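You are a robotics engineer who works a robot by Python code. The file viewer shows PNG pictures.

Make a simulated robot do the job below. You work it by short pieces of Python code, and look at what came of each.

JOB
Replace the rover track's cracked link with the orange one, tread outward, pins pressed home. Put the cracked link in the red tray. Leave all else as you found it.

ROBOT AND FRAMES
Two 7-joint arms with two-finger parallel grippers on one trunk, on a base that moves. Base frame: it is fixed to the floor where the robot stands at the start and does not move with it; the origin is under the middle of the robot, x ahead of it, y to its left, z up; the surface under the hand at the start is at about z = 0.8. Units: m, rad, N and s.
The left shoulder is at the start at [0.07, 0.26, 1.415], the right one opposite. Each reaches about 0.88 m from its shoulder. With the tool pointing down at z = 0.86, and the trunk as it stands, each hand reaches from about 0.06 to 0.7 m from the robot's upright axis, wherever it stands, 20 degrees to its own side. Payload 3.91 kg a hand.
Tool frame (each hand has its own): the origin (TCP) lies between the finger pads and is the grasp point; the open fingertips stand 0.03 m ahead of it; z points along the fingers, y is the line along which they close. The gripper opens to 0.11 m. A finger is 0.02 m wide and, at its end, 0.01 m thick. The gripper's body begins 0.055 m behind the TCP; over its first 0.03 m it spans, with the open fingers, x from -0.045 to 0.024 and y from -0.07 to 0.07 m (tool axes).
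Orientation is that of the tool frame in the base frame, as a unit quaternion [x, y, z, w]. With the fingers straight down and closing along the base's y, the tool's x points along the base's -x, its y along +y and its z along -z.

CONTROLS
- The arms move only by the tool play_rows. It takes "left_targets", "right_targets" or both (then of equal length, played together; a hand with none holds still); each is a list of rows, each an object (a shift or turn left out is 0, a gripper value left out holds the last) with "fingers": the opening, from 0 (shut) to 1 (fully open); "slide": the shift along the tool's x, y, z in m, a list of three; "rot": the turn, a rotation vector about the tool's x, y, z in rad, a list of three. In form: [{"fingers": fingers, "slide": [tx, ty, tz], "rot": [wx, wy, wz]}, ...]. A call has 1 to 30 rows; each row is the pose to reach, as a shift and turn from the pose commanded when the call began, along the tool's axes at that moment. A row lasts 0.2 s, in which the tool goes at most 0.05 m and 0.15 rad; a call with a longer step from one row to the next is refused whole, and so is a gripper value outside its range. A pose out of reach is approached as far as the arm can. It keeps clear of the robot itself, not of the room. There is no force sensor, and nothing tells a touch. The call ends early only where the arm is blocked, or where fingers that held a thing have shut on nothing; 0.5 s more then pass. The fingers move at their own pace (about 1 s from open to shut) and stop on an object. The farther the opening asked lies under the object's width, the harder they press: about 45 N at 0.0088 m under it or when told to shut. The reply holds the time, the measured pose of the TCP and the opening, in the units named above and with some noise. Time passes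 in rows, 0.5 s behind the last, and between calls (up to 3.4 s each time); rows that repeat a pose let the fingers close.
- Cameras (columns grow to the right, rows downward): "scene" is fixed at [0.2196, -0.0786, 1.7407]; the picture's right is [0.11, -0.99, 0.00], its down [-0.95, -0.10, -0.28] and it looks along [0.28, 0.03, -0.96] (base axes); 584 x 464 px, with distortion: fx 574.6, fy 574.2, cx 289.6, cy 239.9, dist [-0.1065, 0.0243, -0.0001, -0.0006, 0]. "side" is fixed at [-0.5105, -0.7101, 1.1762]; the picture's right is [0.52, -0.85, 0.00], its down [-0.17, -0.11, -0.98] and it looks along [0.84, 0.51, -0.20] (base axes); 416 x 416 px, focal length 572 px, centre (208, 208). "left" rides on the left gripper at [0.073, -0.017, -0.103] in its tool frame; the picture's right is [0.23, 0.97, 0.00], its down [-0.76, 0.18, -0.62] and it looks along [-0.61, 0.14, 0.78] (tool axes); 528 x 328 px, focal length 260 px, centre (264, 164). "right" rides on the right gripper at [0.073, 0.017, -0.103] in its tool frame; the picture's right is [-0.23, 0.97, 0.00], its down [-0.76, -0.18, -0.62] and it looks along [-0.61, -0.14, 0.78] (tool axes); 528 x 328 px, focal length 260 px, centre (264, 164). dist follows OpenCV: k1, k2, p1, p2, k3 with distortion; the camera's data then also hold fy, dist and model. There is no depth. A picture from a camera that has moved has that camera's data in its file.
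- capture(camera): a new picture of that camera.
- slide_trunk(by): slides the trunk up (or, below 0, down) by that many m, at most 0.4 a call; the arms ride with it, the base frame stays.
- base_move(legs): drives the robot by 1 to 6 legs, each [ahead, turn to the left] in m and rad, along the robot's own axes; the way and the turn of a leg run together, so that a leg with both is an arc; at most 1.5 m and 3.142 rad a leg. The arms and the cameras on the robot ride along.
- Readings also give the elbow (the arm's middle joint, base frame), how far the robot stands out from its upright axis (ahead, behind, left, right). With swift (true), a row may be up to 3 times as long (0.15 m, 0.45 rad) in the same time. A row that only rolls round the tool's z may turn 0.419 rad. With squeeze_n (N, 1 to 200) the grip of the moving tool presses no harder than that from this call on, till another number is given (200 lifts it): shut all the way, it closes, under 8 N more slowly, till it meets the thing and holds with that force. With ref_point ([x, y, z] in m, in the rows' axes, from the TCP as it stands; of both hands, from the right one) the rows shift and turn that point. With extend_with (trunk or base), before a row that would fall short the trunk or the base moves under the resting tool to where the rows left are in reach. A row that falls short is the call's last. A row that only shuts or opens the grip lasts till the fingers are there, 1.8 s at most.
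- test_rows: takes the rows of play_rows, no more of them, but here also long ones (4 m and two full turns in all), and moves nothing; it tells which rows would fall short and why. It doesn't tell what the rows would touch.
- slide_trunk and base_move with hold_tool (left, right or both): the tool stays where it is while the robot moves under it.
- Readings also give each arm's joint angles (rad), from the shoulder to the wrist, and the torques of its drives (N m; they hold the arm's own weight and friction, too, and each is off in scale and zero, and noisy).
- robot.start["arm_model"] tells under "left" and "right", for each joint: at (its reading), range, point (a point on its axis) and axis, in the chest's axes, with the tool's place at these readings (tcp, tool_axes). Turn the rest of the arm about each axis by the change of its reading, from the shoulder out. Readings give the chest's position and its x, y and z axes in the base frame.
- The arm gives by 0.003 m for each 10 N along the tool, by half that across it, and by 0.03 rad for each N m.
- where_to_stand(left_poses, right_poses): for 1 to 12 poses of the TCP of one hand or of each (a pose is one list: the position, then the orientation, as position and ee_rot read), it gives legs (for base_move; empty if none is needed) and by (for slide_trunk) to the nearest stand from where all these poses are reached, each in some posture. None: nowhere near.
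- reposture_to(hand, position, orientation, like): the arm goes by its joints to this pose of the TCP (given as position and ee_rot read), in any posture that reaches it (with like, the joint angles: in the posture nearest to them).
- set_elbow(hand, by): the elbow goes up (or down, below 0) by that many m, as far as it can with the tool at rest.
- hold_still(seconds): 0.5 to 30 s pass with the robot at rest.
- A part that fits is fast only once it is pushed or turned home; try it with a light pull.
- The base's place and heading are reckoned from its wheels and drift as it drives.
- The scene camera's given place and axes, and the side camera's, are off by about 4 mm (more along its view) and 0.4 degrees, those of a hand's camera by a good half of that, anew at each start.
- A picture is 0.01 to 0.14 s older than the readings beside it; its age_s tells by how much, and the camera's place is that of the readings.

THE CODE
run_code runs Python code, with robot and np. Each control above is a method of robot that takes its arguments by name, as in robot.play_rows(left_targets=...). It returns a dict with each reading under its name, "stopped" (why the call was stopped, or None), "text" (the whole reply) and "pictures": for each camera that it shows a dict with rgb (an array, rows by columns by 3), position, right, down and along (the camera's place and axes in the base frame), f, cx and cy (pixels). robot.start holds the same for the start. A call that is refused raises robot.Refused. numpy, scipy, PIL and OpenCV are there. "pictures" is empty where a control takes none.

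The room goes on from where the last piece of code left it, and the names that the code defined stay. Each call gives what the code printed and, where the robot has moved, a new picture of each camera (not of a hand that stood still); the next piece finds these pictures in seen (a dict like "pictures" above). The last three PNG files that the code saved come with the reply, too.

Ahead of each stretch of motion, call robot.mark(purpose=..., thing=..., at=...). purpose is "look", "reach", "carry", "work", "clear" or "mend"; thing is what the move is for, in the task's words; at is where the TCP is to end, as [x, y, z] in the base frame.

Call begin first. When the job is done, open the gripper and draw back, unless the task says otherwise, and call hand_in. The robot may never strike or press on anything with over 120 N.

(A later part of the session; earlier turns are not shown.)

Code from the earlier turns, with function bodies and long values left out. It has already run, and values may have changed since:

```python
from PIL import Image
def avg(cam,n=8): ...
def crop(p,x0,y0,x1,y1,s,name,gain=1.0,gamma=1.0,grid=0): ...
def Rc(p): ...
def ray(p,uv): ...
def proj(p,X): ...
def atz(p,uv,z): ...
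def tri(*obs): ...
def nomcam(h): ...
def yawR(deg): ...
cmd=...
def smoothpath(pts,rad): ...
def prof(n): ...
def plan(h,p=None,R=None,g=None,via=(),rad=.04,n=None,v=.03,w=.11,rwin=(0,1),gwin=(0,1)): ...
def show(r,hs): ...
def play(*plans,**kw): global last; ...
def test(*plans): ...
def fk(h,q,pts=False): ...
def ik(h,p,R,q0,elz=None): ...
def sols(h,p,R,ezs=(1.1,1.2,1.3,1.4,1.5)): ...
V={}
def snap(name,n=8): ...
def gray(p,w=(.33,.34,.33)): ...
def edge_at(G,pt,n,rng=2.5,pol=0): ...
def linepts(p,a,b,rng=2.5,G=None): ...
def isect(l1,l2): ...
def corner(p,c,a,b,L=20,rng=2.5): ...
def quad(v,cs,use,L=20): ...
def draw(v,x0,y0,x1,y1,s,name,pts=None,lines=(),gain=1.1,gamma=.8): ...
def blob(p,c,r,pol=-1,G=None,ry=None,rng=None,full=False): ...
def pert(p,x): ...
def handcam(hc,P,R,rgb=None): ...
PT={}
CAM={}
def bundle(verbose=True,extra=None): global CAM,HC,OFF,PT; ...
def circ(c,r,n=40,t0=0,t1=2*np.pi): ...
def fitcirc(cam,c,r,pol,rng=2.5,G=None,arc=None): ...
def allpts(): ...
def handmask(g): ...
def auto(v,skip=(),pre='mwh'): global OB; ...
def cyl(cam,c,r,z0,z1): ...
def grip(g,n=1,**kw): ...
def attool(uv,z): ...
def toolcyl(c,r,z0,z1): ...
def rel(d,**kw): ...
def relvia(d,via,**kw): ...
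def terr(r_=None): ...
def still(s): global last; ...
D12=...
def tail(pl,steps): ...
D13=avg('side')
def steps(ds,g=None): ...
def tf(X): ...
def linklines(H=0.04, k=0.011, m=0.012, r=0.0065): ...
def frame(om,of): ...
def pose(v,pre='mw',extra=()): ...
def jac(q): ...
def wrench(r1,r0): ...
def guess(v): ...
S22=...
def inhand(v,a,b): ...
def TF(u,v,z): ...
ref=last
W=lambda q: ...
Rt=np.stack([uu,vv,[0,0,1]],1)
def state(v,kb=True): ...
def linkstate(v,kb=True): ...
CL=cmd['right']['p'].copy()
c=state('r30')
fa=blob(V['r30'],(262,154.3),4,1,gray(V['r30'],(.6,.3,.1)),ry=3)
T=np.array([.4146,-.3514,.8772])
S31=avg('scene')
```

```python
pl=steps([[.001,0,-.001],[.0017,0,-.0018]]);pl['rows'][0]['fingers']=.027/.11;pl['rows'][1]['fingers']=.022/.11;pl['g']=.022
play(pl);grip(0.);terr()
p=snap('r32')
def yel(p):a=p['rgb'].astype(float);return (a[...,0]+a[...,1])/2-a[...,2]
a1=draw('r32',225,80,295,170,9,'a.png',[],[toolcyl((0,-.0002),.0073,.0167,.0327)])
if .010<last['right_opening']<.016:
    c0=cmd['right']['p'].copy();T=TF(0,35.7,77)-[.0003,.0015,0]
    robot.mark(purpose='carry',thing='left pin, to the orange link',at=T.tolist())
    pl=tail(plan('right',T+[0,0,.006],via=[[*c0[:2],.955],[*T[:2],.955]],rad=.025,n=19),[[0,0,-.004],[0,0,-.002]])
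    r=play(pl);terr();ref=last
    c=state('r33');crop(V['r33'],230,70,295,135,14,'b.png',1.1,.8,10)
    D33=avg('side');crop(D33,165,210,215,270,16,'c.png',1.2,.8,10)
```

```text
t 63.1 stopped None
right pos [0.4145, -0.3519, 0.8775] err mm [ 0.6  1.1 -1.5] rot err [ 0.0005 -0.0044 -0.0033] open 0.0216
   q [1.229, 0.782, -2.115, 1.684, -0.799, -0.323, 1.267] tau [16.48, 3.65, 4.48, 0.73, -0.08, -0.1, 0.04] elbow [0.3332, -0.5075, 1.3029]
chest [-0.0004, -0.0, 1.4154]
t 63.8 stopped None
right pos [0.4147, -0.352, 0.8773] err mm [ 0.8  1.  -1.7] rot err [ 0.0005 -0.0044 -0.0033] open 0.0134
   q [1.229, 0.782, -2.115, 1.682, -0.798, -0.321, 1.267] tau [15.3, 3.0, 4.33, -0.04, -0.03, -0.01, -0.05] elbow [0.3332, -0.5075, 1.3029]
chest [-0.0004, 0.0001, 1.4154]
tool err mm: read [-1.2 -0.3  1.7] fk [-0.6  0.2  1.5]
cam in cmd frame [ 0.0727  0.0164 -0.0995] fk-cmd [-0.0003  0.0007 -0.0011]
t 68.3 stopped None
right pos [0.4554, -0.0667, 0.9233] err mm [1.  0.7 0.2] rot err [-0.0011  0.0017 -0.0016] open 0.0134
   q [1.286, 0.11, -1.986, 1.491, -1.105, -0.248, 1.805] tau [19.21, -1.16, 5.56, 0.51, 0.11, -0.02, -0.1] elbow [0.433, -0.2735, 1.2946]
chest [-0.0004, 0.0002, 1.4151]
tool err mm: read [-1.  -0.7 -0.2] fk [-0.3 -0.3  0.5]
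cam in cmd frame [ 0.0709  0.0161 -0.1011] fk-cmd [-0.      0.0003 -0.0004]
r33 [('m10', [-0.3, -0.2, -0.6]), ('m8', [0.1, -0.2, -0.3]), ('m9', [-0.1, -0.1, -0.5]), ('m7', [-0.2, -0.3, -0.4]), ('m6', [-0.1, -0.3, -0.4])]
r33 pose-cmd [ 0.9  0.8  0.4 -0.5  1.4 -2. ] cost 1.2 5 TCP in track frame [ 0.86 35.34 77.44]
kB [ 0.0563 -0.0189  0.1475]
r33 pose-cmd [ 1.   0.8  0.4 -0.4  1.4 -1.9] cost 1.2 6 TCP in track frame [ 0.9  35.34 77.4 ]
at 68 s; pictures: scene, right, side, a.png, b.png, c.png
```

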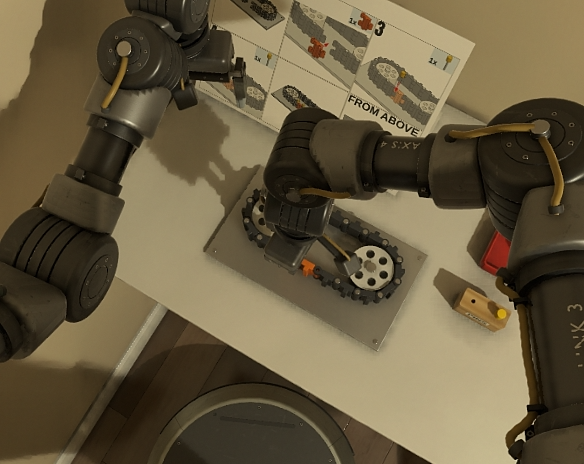

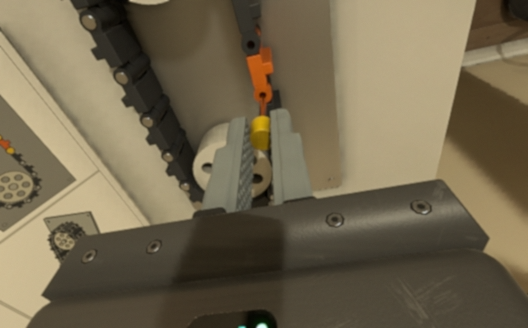

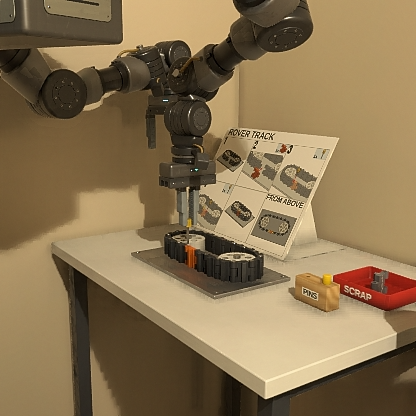

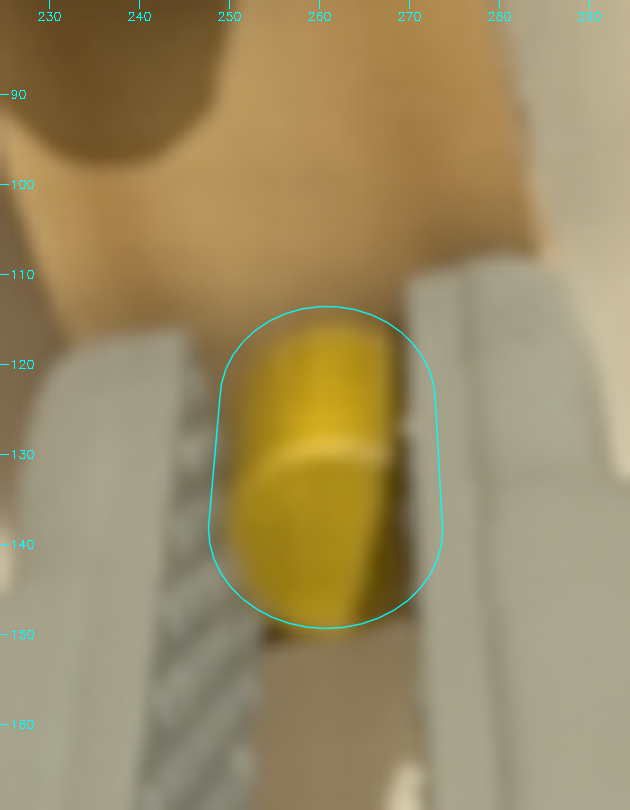

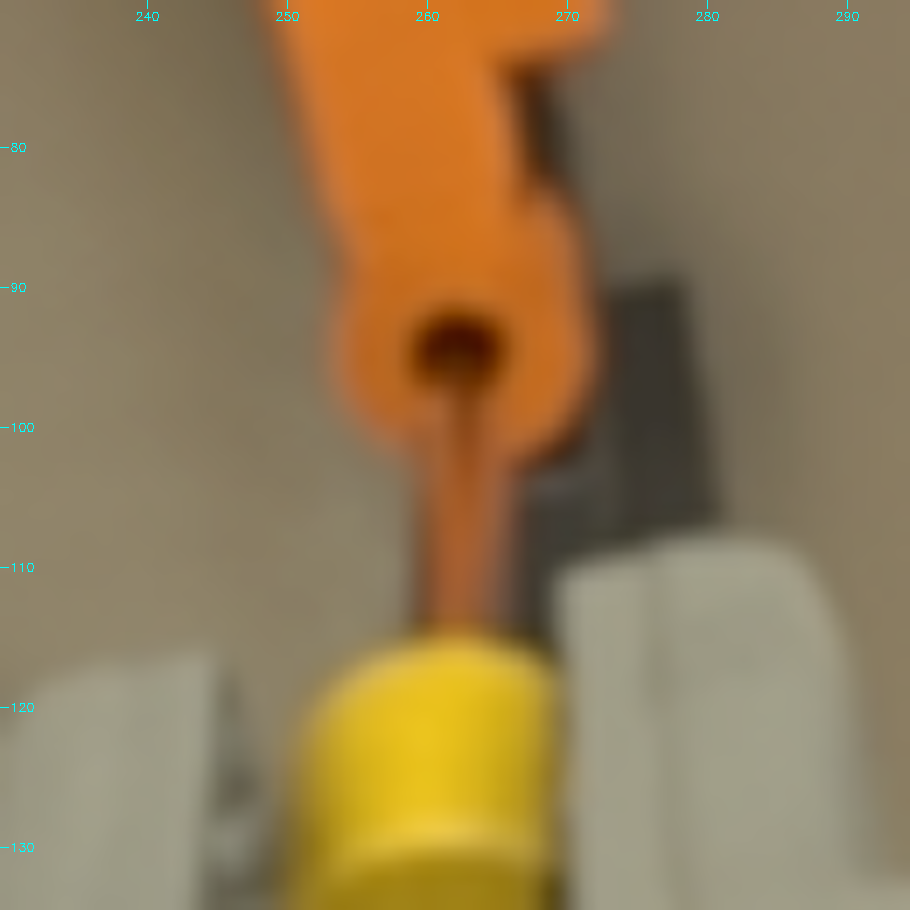

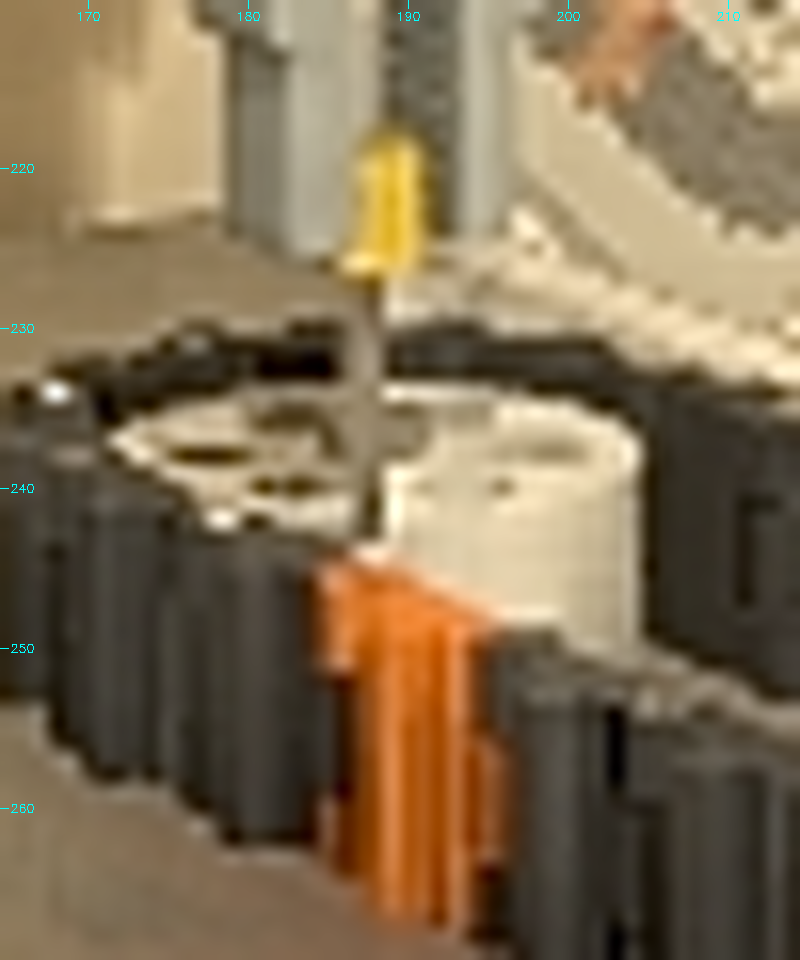

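```python
V['r33']['rgb']=avg('right',24)['rgb']
Image.fromarray(np.hstack([crop(V[v],240,85,282,160,10,'a.png',1.2,.8,10) for v in('r5','r13','r33')])).save('a.png')
def chans(p,x0,y0,x1,y1,s,name):
    o=[]
    for k in range(3):
        a=p['rgb'][y0:y1,x0:x1,k].astype(float);a=(a-a.min())/(a.max()-a.min())*255;full=np.zeros(p['rgb'].shape);full[y0:y1,x0:x1]=a[...,None];o.append(crop(full,x0,y0,x1,y1,s,name,1,1,5))
    Image.fromarray(np.hstack(o)).save(name)
chans(V['r33'],251,87,275,113,18,'b.png')
def pinmeas(v):
    p=V[v];Y=yel(p);C=p['rgb'].astype(float);out={}
    xs=np.arange(255,268,1.)
    top=[(x,116+(edge_at(Y,(x,116),(0,1),5,1)[0] or np.nan)) for x in xs];bot=[(x,149+(edge_at(Y,(x,149),(0,1),5,-1)[0] or np.nan)) for x in xs[:9]]
    for nm,P in(('lower rim',top),('top rim far',bot)):
        P=np.array(P);P=P[~np.isnan(P[:,1])];k=np.polyfit(P[:,0]-261,P[:,1],2);x0=-k[1]/2/k[0];print(v,nm,round(261+x0,2),round(np.polyval(k,x0),2),end='; ')
    print('left',[round(250+(edge_at(Y,(250,y),(1,0),4,1)[0] or np.nan),2) for y in(126,131,136)])
    print('  shaft',[(y,round(258.5+(edge_at(C,(258.5,y),(1,0),2.2)[0] or np.nan),2),round(265+(edge_at(C,(265,y),(1,0),2.2)[0] or np.nan),2)) for y in(101,103,105,107,109,111)])
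for v in('r4','r5','r12','r13','r32','r33'):pinmeas(v)
c=CAM['r33'];hb=blob(V['r33'],(262.2,95),3.3,1,gray(V['r33'],(1,0,0)),full=True);print(hb,tf(atz(c,hb[:2],PT['kB'][2])),attool(hb[:2],.0774))
```

```text
r4 lower rim 260.68 116.32; r4 top rim far 262.13 152.34; left [np.float64(249.46), np.float64(248.83), np.float64(248.29)]
  shaft [(101, np.float64(259.17), np.float64(263.72)), (103, np.float64(259.23), np.float64(263.9)), (105, np.float64(259.22), np.float64(263.84)), (107, np.float64(259.26), np.float64(264.74)), (109, np.float64(259.26), np.float64(263.99)), (111, np.float64(259.24), np.float64(264.59))]
r5 lower rim 260.01 116.66; r5 top rim far 259.43 151.87; left [np.float64(249.67), np.float64(249.37), np.float64(248.39)]
  shaft [(101, np.float64(258.01), np.float64(264.18)), (103, np.float64(257.86), np.float64(264.4)), (105, np.float64(258.08), np.float64(264.44)), (107, np.float64(259.36), np.float64(264.47)), (109, np.float64(257.3), np.float64(264.5)), (111, np.float64(257.0), np.float64(264.56))]
r12 lower rim 260.46 113.12; r12 top rim far 257.11 147.6; left [np.float64(248.05), np.float64(247.74), np.float64(247.95)]
  shaft [(101, np.float64(257.44), np.float64(264.42)), (103, np.float64(257.62), np.float64(264.57)), (105, np.float64(257.7), np.float64(264.51)), (107, np.float64(257.67), np.float64(264.59)), (109, np.float64(257.56), np.float64(264.59)), (111, np.float64(257.31), np.float64(264.41))]
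r13 lower rim 259.8 113.2; r13 top rim far 259.94 147.59; left [np.float64(248.3), np.float64(247.65), np.float64(247.75)]
  shaft [(101, np.float64(257.11), np.float64(264.14)), (103, np.float64(257.48), np.float64(264.14)), (105, np.float64(256.56), np.float64(263.87)), (107, np.float64(256.43), np.float64(263.71)), (109, nan, np.float64(263.56)), (111, nan, np.float64(263.59))]
r32 lower rim 262.31 116.08; r32 top rim far 260.86 149.71; left [np.float64(251.21), np.float64(250.56), np.float64(250.06)]
  shaft [(101, np.float64(258.31), np.float64(264.76)), (103, np.float64(259.79), np.float64(266.27)), (105, np.float64(259.49), np.float64(266.13)), (107, np.float64(260.48), np.float64(265.41)), (109, np.float64(259.84), np.float64(266.12)), (111, np.float64(256.6), nan)]
r33 lower rim 262.5 115.65; r33 top rim far 266.11 149.64; left [np.float64(250.91), np.float64(251.02), np.float64(249.9)]
  shaft [(101, np.float64(258.44), np.float64(263.9)), (103, np.float64(259.25), np.float64(266.11)), (105, np.float64(259.0), np.float64(266.04)), (107, np.float64(258.77), np.float64(265.92)), (109, np.float64(258.76), np.float64(265.81)), (111, np.float64(258.65), np.float64(265.77))]
[262.2664  94.774    3.0323   0.1917  -0.0163] [ 0.5 35.9  0. ] [-0.0006  0.0003  0.0774]
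at 68 s; pictures: a.png, b.png
```

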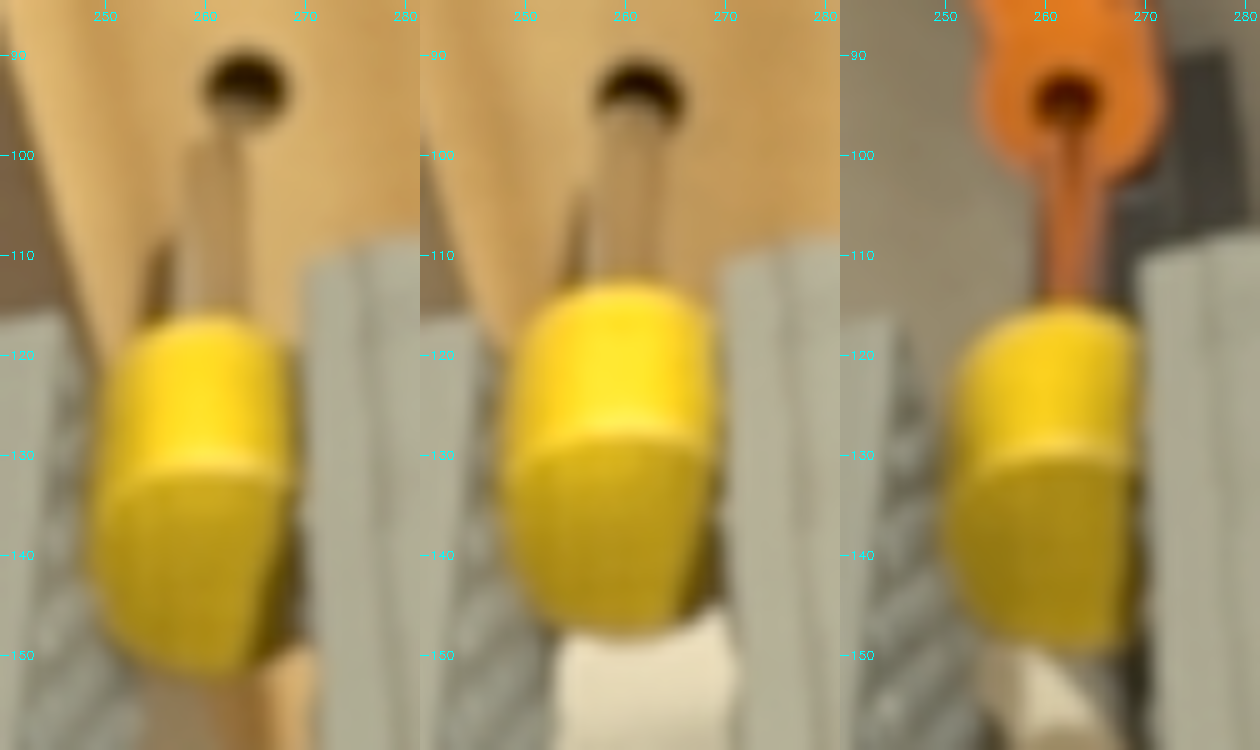

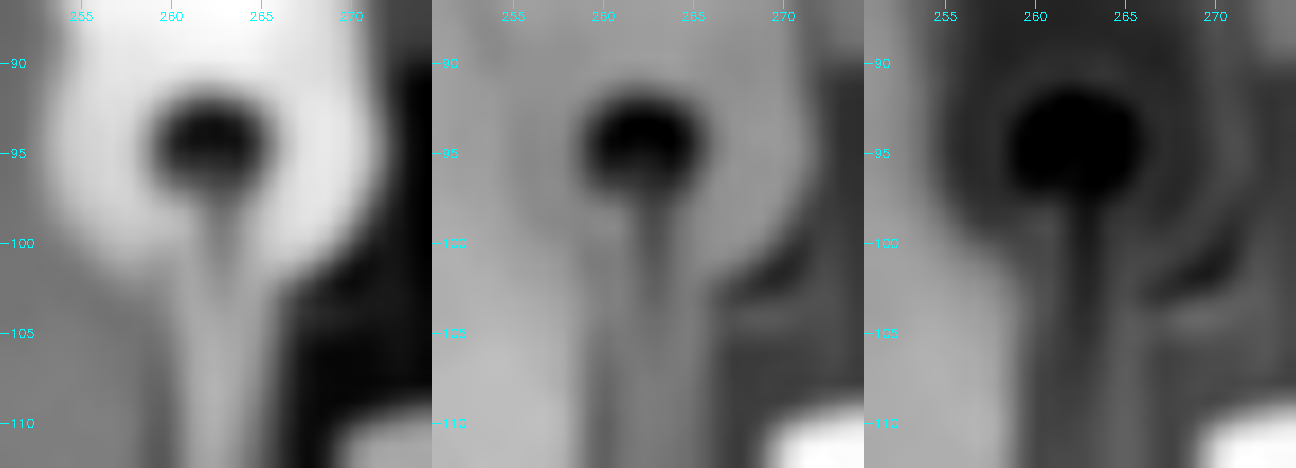

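```python
def rims(x,y,z,tilt=0):
    a=proj(HC,circ([x,y,z],.0073,200));b=proj(HC,circ([x+tilt*.016,y,z+.016],.0073,200));return a[:,1].max().round(2),b[:,1].min().round(2),proj(HC,[x+tilt*.053,y,z+.053])
print('B',rims(.0002,-.0002,.0137),'A',rims(.0022,-.0002,.0142))
for z in(.0155,.0165,.0175,.0185):print(z,rims(-.0005,.0008,z))
c=CAM['r33'];print('side hole',proj(CAM['D'],TF(.4,35.9,0)),'tip',proj(CAM['D'],c['P']+c['R']@[-.0005,.0008,.0695]),'head bottom',proj(CAM['D'],c['P']+c['R']@[-.0005,.0008,.0335]))
c2=CAM['r12'];print('r12 tip',proj(CAM['D'],c2['P']+c2['R']@[.0022,-.0002,.0672]),proj(CAM['D'],c2['P']+c2['R']@[.0022,-.0002,.0312]))
c2=CAM['r13'];print('r13 tip',proj(CAM['D'],c2['P']+c2['R']@[.0022,-.0002,.0672]),proj(CAM['D'],c2['P']+c2['R']@[.0022,-.0002,.0312]))
D33=avg('side',24)
Image.fromarray(np.hstack([crop(q,177,208,199,254,19,'a.png',1.1,.8,5) for q in(D12,D33,D13)])).save('a.png')
for D_,rows in((D12,range(223,238)),(D33,range(228,246))):
    g0=gray(D13);g1=gray(D_);g1*=np.median(g0[300:380,150:250]/g1[300:380,150:250])
    for y in rows:print(y,(g1[y,184:193]-g0[y,184:193]).round(0))
```

```text
B (np.float64(152.09), np.float64(115.66), array([261.2284, 100.0786])) A (np.float64(148.79), np.float64(112.23), array([260.5741,  97.202 ]))
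0.0155 (np.float64(150.9), np.float64(114.9), array([262.8286,  99.5922]))
0.0165 (np.float64(149.89), np.float64(114.1), array([262.8318,  98.9978]))
0.0175 (np.float64(148.9), np.float64(113.3), array([262.835 ,  98.4083]))
0.0185 (np.float64(147.91), np.float64(112.52), array([262.8382,  97.8237]))
side hole [187.6455 246.0979] tip [187.5092 242.5194] head bottom [187.4403 225.9004]
r12 tip [188.6358 237.1391] [188.5504 220.4628]
r13 tip [308.3579 273.8418] [309.2015 254.5915]
223 [-25. -23. -33. -23. -99. -92.  -9. -17.  -8.]
224 [-25. -26. -22.  -7. -61. -83. -21. -15. -11.]
225 [-36. -41. -31.  -8. -40. -23.  -5.  -8. -11.]
226 [-35. -41. -18. -15. -54. -38.  -4.  -1.  -2.]
227 [-38. -45. -25. -17. -53. -46.  -1. -11.  -5.]
228 [-51. -47. -29. -20. -48. -40.  -7.  -0.  -5.]
229 [-63. -48. -44. -36. -57. -50.  -7.   4.  -6.]
230 [ -8.  -5. -20. -32.  36.  36.  17.   3.  -0.]
231 [-18. -15. -13. -21.  54.  53.  16.  -3.   3.]
232 [-23. -18. -14. -17.  79.  72.  13.  -2.   3.]
233 [-18. -17. -18. -19.  83.  71.  12.  -1.  -0.]
234 [ -65.  -75.  -99. -121.  -83. -108.  -48.  -23.  -21.]
235 [-92. -16.  25.   6.  76.   5.   3.  -3.  -2.]
236 [-88.   3.  -8.  10. -65. -34.  -1.   0.   3.]
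237 [-46. -17. -44.   2.  39. -39.  -4.  -3.   1.]
228 [-49. -48. -48. -55. -68.  24.  12.  -5.   3.]
229 [-60. -49. -57. -62. -75.  21.  13.  13.  -1.]
230 [ -6.  -6. -11.  -4.  14.  29.  11.   6.  -2.]
231 [-22. -23.   5.  41.  34. -13.  -4.  -1.   0.]
232 [-34. -28.  23.  64.  59. -11.  -2.   2.  -0.]
233 [-22. -23.  21.  63.  58.  -3.  -3.   0.  -1.]
234 [ -71.  -87.  -88. -111. -112.  -14.  -19.  -12.  -10.]
235 [-96. -31.  31.  36.  14.   9.   2.  -2.  -1.]
236 [ -89.   -0.   -7.   25. -121.   -3.    2.   -3.    2.]
237 [-56. -14. -33.  46. -21.  -5.  -2.  -6.   1.]
238 [-51. -36. -25.  49. -14.  -4.  -2.  -0.   3.]
239 [-64. -66. -80. -79. -95.  20.   9.   1.   3.]
240 [ -66.  -24.  -38.  -97. -114.   11.  -10.   -4.    2.]
241 [  -5.    7.  -15.  -87. -134.   38.    8.    4.    4.]
242 [  -4.  -13.  -35. -104. -119.   27.    7.    5.    4.]
243 [-32. -26.  -9. -73. -71.  20.   8.   3.   4.]
244 [ 1.  1.  0.  9. 34.  7.  5.  3.  3.]
245 [-7. 39. 14. 19. 30. 22.  5.  1.  1.]
at 68 s; pictures: a.png
```

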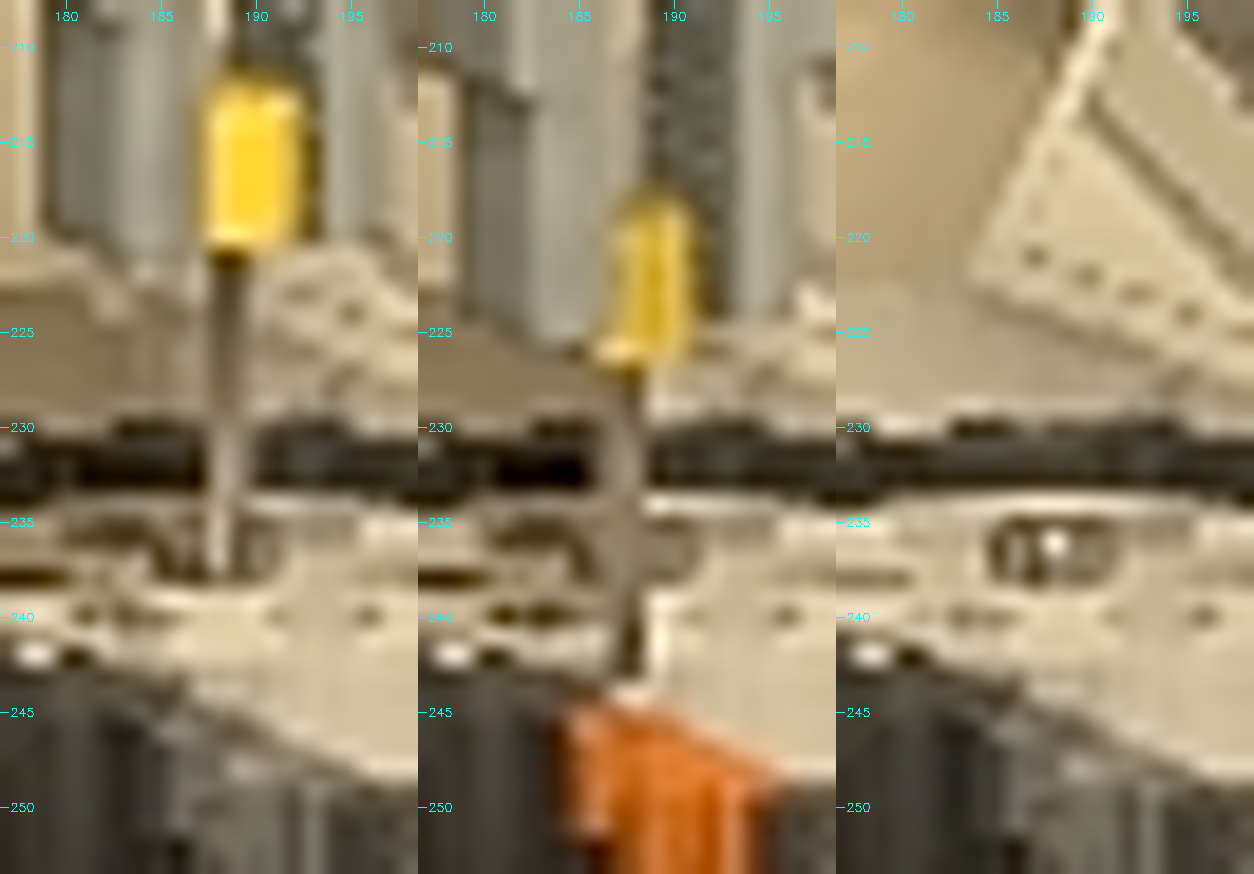

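```python
robot.mark(purpose='work',thing='left pin, into the orange link',at=TF(0,35.5,33).tolist())
r=play(steps([[.0001,-.0001,.002],[.0002,-.0002,.004],[.0002,-.0002,.005]]));terr();wrench(last,ref)
c=state('r34');TIP=np.array([-.0009,.0008,.0707]);print('tip',tf(c['P']+c['R']@TIP))
crop(V['r34'],230,70,295,135,14,'a.png',1.1,.8,10);chans(V['r34'],251,87,275,113,18,'b.png')
D34=avg('side');crop(D34,165,210,215,270,16,'c.png',1.2,.8,10)
```

```text
t 69.1 stopped None
right pos [0.4554, -0.0664, 0.919] err mm [0.9 1.2 0.9] rot err [ 0.      0.     -0.0016] open 0.0134
   q [1.279, 0.108, -1.988, 1.482, -1.098, -0.251, 1.798] tau [17.67, 0.16, 4.73, 1.05, 0.05, -0.02, 0.03] elbow [0.4292, -0.2714, 1.2956]
chest [-0.0005, 0.0003, 1.4151]
tool err mm: read [-1.5 -0.4 -0.9] fk [-1.1  0.4 -1. ]
force on hand u,v,z [1.8 5.3 0.7] torque [-1.3   0.27  0.14] point force [0.2 0.4 3.1]
cam in cmd frame [ 0.0717  0.0169 -0.1037] fk-cmd [-0.0004  0.0015  0.0011]
r34 [('m10', [1.1, 0.2, -0.7]), ('m8', [0.6, -0.3, -0.5]), ('m9', [0.8, -0.1, -0.5]), ('m7', [0.4, -0.4, -0.5]), ('m6', [0.3, -0.8, -0.5])]
r34 pose-cmd [ 0.8  1.   1.9  0.1 -0.4 -1.4] cost 1.8 5 TCP in track frame [ 0.83 35.22 73.88]
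kB [-0.0507 -0.0967  0.1983]
r34 pose-cmd [ 0.8  1.   1.9 -0.  -0.2 -1.8] cost 1.9 6 TCP in track frame [ 0.83 35.28 73.92]
tip [ 0.05 36.18  3.22]
at 69 s; pictures: scene, right, side, a.png, b.png, c.png
```

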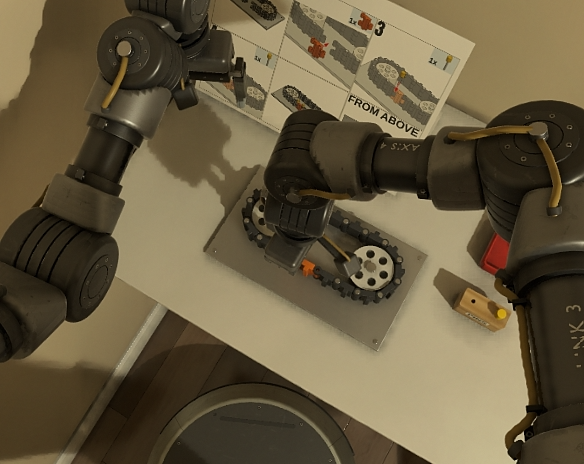

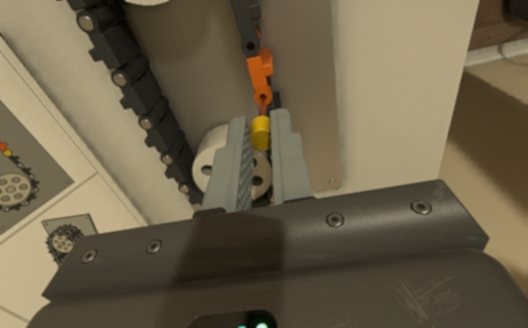

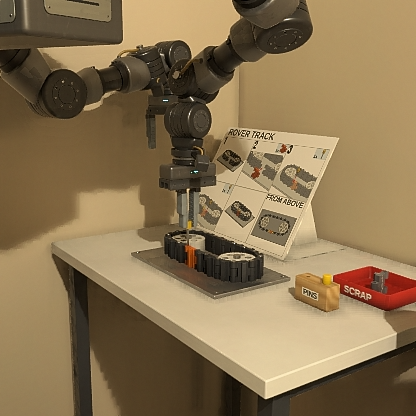

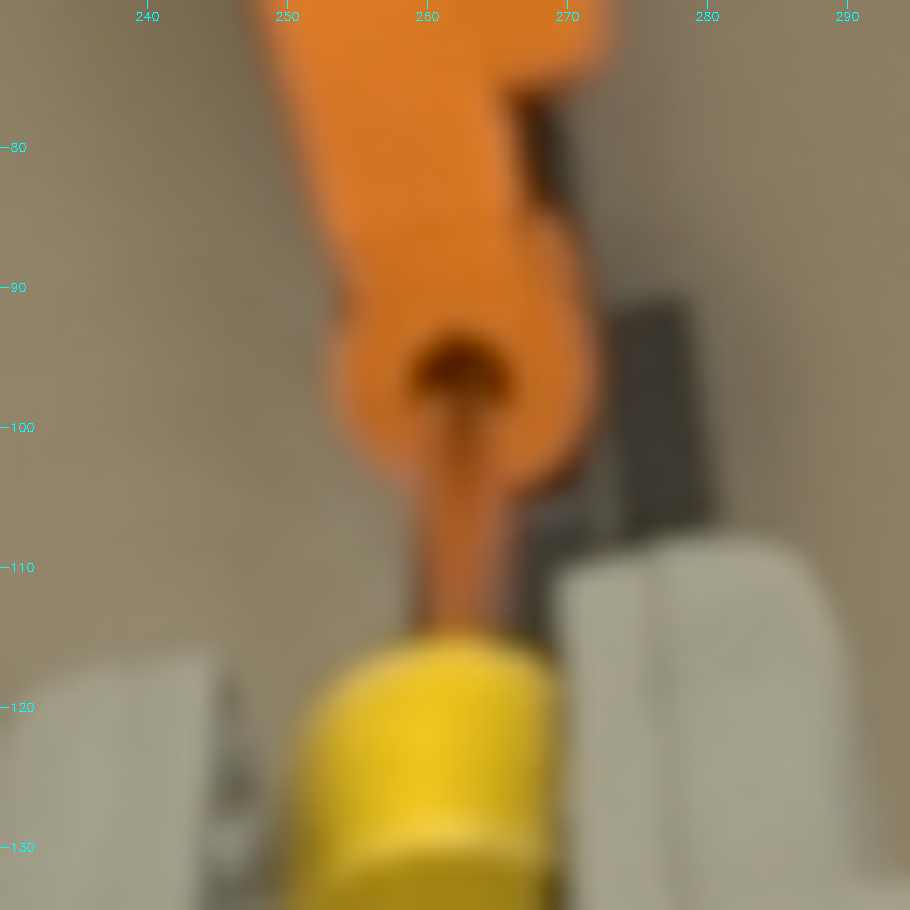

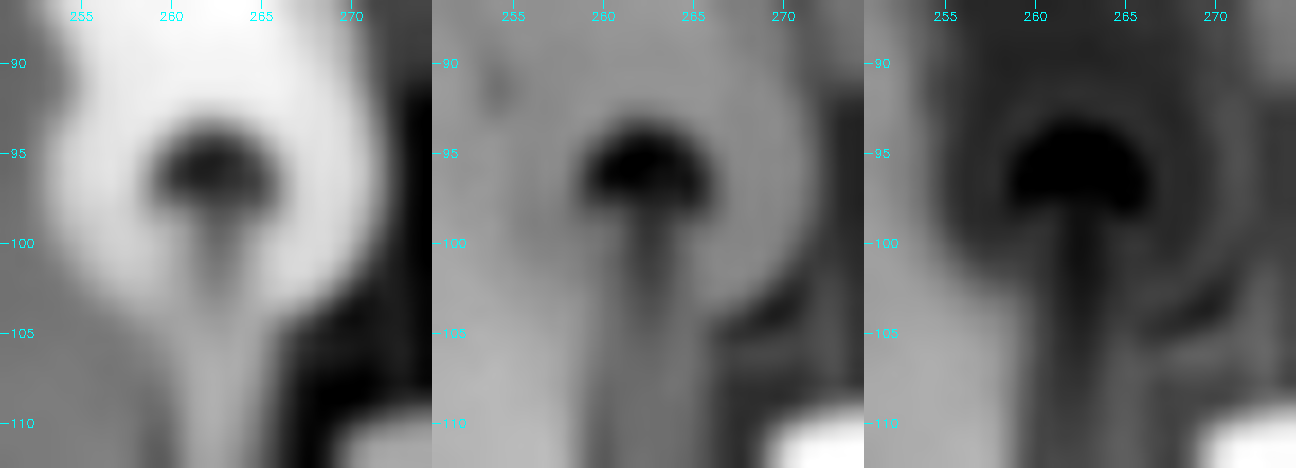

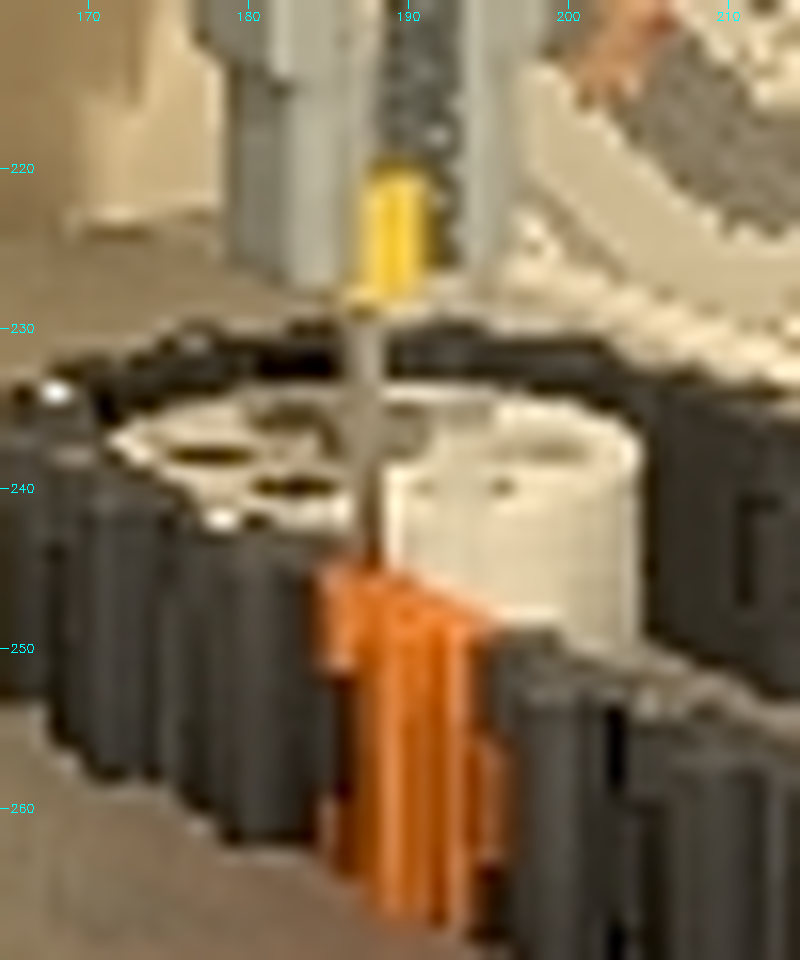

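```python
ref=last
r=play(steps([[.0003,0,.002],[.0003,0,.005],[.0003,0,.008]]));terr();F=wrench(last,ref)
c=state('r35');t_=tf(c['P']+c['R']@TIP);print('tip',t_);pinmeas('r35')
crop(V['r35'],230,70,295,160,11,'a.png',1.1,.8,10)
```

```text
t 70.0 stopped None
right pos [0.4545, -0.0648, 0.9196] err mm [0.2 3.1 9.5] rot err [ 0.0038 -0.0095 -0.0016] open 0.0134
   q [1.276, 0.108, -1.988, 1.482, -1.094, -0.26, 1.796] tau [11.52, 0.35, 1.58, -0.06, 0.0, 0.12, -0.05] elbow [0.429, -0.2755, 1.2962]
chest [-0.0011, -0.0004, 1.4163]
tool err mm: read [-2.9  1.1 -9.5] fk [-2.2  0.3 -7.8]
force on hand u,v,z [-0.7 -3.2 16.4] torque [ 0.86 -0.2  -0.07] point force [ 0.4  0.  14.9]
cam in cmd frame [ 0.0707  0.0183 -0.1104] fk-cmd [-0.0005  0.0017  0.0091]
r35 [('m10', [1.5, 1.4, -0.5]), ('m8', [1.0, 0.9, -0.4]), ('m9', [1.2, 0.9, -0.3]), ('m7', [0.8, 0.6, -0.4]), ('m6', [0.6, 0.3, -0.5])]
r35 pose-cmd [-0.   2.2  9.8  3.6 -9.6 -1.6] cost 1.5 5 TCP in track frame [-0.42 35.74 73.8 ]
kB [0.0114 0.0293 0.146 ]
r35 pose-cmd [-0.1  2.2  9.8  3.6 -9.6 -1.5] cost 1.5 6 TCP in track frame [-0.42 35.72 73.8 ]
tip [-0.7  37.14  3.1 ]
r35 lower rim 262.53 115.63; r35 top rim far 263.36 149.58; left [np.float64(250.91), np.float64(250.42), np.float64(249.9)]
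  shaft [(101, nan, np.float64(265.29)), (103, np.float64(260.18), nan), (105, np.float64(260.04), np.float64(265.89)), (107, np.float64(259.74), np.float64(265.73)), (109, np.float64(258.77), np.float64(265.72)), (111, np.float64(258.59), np.float64(265.56))]
at 70 s; pictures: scene, side, a.png
```

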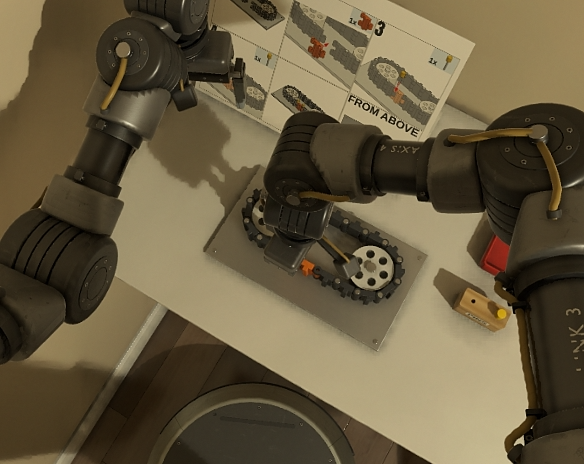

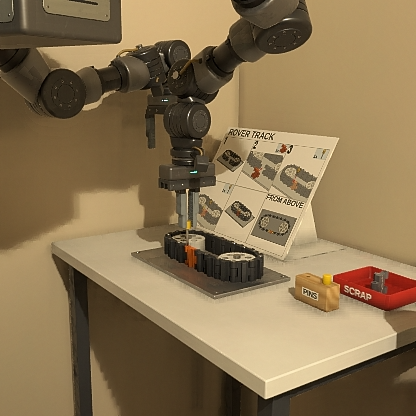

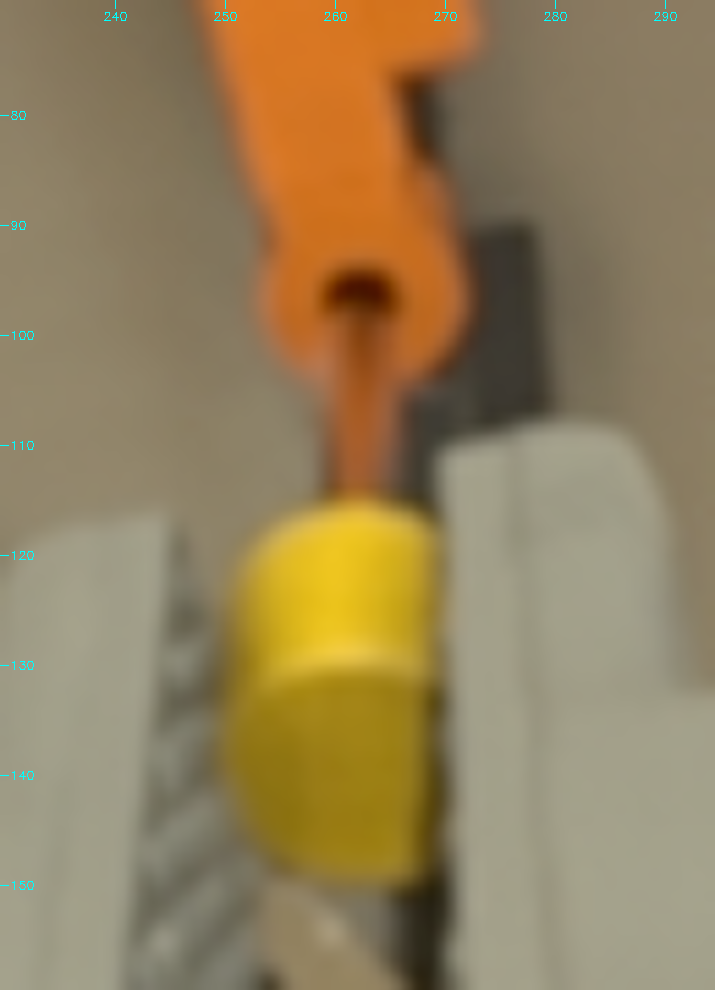

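```python
robot.mark(purpose='mend',thing='left pin, into the orange link',at=TF(.8,34,74.5).tolist())
r=play(steps([[0,0,-.005],[0,0,-.009],[.0008,0,-.0097]]));terr();F=wrench(last,V['r33']['read'])
c=state('r36')
Image.fromarray(np.hstack([crop(V[v],250,85,276,118,16,'a.png',1.1,.8,5) for v in('r34','r35','r36')])).save('a.png');chans(V['r36'],251,87,275,113,18,'b.png')
```

```text
t 71.0 stopped None
right pos [0.4541, -0.0691, 0.9194] err mm [ 0.1 -0.5 -0.4] rot err [-0.0017 -0.0011 -0.0016] open 0.0134
   q [1.278, 0.113, -1.984, 1.491, -1.103, -0.255, 1.799] tau [19.8, -0.22, 5.63, 0.99, 0.0, -0.01, 0.06] elbow [0.4274, -0.2757, 1.294]
chest [-0.0002, 0.0005, 1.4147]
tool err mm: read [ 0.4 -0.3  0.4] fk [-0.4  1.3  0. ]
force on hand u,v,z [ 1.   4.1 -3.4] torque [-0.92  0.15  0.16] point force [ 0.   0.6 -1.7]
cam in cmd frame [ 0.0723  0.0154 -0.1014] fk-cmd [-0.0012  0.0014 -0.0003]
r36 [('m10', [-1.3, -1.1, -0.5]), ('m8', [-1.0, -0.8, -0.5]), ('m9', [-1.2, -1.0, -0.4]), ('m7', [-0.9, -0.9, -0.3]), ('m6', [-0.6, -1.0, -0.2])]
r36 pose-cmd [-0.2  0.4  0.  -0.7 -1.5 -2. ] cost 2.4 5 TCP in track frame [ 0.22 33.23 73.73]
kB [-0.0213  0.0378  0.1331]
r36 pose-cmd [-0.2  0.4  0.  -0.7 -1.6 -2. ] cost 2.4 6 TCP in track frame [ 0.19 33.21 73.75]
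at 71 s; pictures: scene, side, a.png, b.png
```

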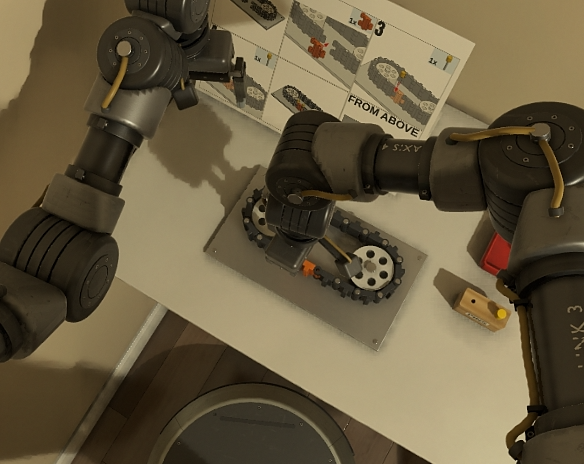

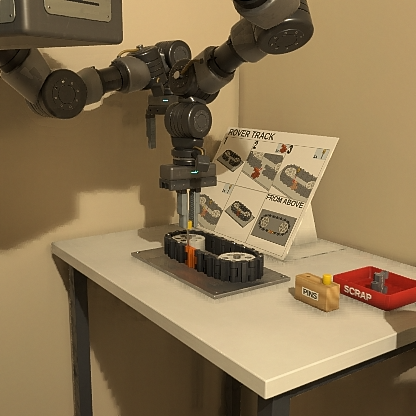

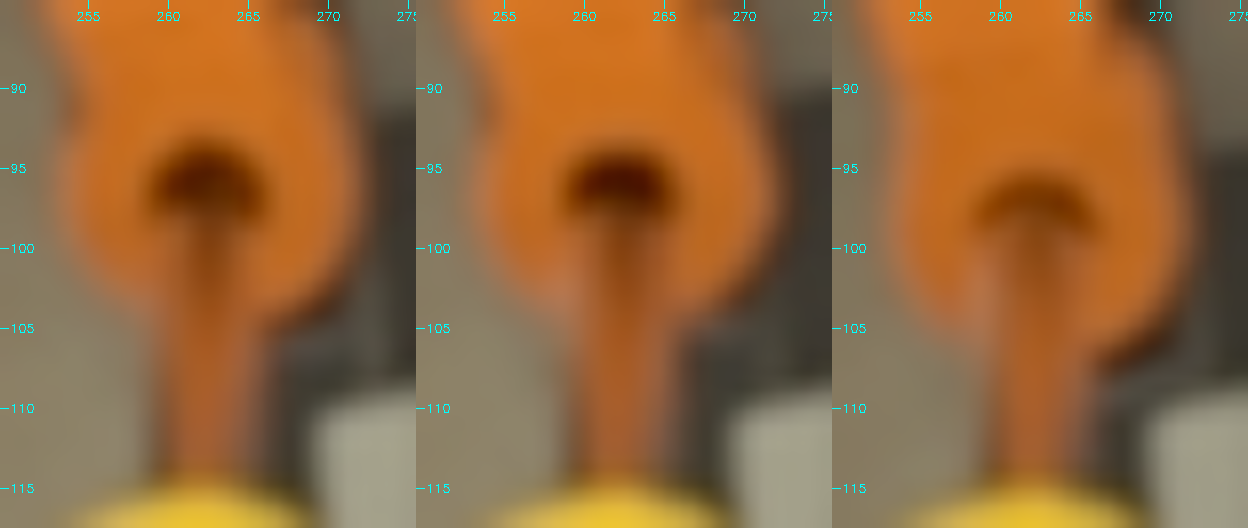

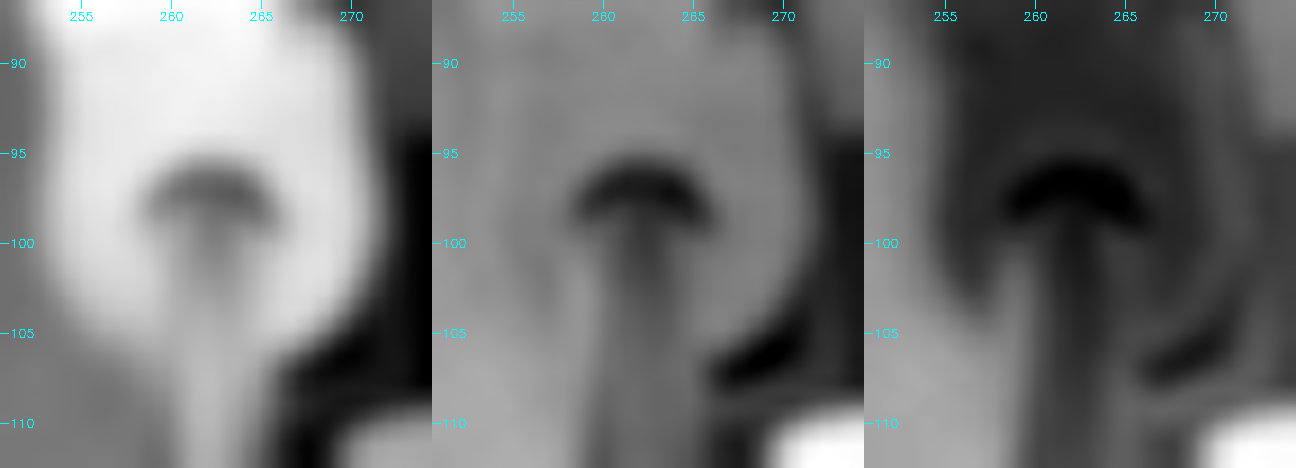

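```python
robot.mark(purpose='work',thing='left pin, into the orange link',at=TF(0.8,33.5,34).tolist())
r=play(steps([[.0006,0,0],[.0008,0,.002],[.0008,0,.0045]]));terr();F=wrench(last,V['r33']['read'])
c=state('r37');pinmeas('r37')
Image.fromarray(np.hstack([crop(V[v],250,85,276,118,16,'a.png',1.1,.8,5) for v in('r36','r37')])).save('a.png');chans(V['r37'],251,87,275,113,18,'b.png')
D37=avg('side',16);Image.fromarray(np.hstack([crop(q,177,212,199,258,19,'c.png',1.1,.8,5) for q in(D33,D34,D37)])).save('c.png')
```

```text
t 71.9 stopped None
right pos [0.4544, -0.07, 0.9148] err mm [ 0.7 -0.6 -0.5] rot err [-0.0017 -0.0011 -0.0016] open 0.0134
   q [1.271, 0.115, -1.988, 1.48, -1.094, -0.258, 1.789] tau [19.54, -0.63, 5.26, 0.72, 0.07, -0.12, -0.06] elbow [0.4276, -0.2749, 1.2923]
chest [-0.0001, 0.0006, 1.4148]
tool err mm: read [ 0.3 -0.9  0.5] fk [ 0.  -0.4 -0.2]
force on hand u,v,z [ 0.4  2.4 -1. ] torque [-0.6   0.16  0.03] point force [-0.4  0.2  0.1]
cam in cmd frame [ 0.0739  0.0174 -0.1017] fk-cmd [ 0.0003  0.0004 -0.    ]
r37 [('m10', [-0.8, -0.7, -0.5]), ('m8', [-0.9, -1.0, -0.3]), ('m9', [-0.8, -0.7, -0.5]), ('m7', [-0.5, -0.7, -0.3]), ('m6', [-0.7, -1.0, -0.3])]
r37 pose-cmd [ 0.3  0.   0.3 -1.1 -1.4 -1.8] cost 2.8 5 TCP in track frame [ 0.77 32.24 69.47]
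kB [-0.0716  0.1184  0.2251]
r37 pose-cmd [ 0.2  0.   0.3 -1.2 -1.7 -1.5] cost 3.0 6 TCP in track frame [ 0.69 32.18 69.52]
r37 lower rim 262.53 115.67; r37 top rim far 263.73 149.67; left [np.float64(250.77), np.float64(250.65), np.float64(249.72)]
  shaft [(101, np.float64(259.95), np.float64(266.72)), (103, np.float64(260.1), np.float64(266.72)), (105, np.float64(260.11), np.float64(266.55)), (107, np.float64(260.07), np.float64(265.05)), (109, np.float64(259.72), nan), (111, np.float64(259.3), np.float64(266.13))]
at 72 s; pictures: scene, right, side, a.png, b.png, c.png
```

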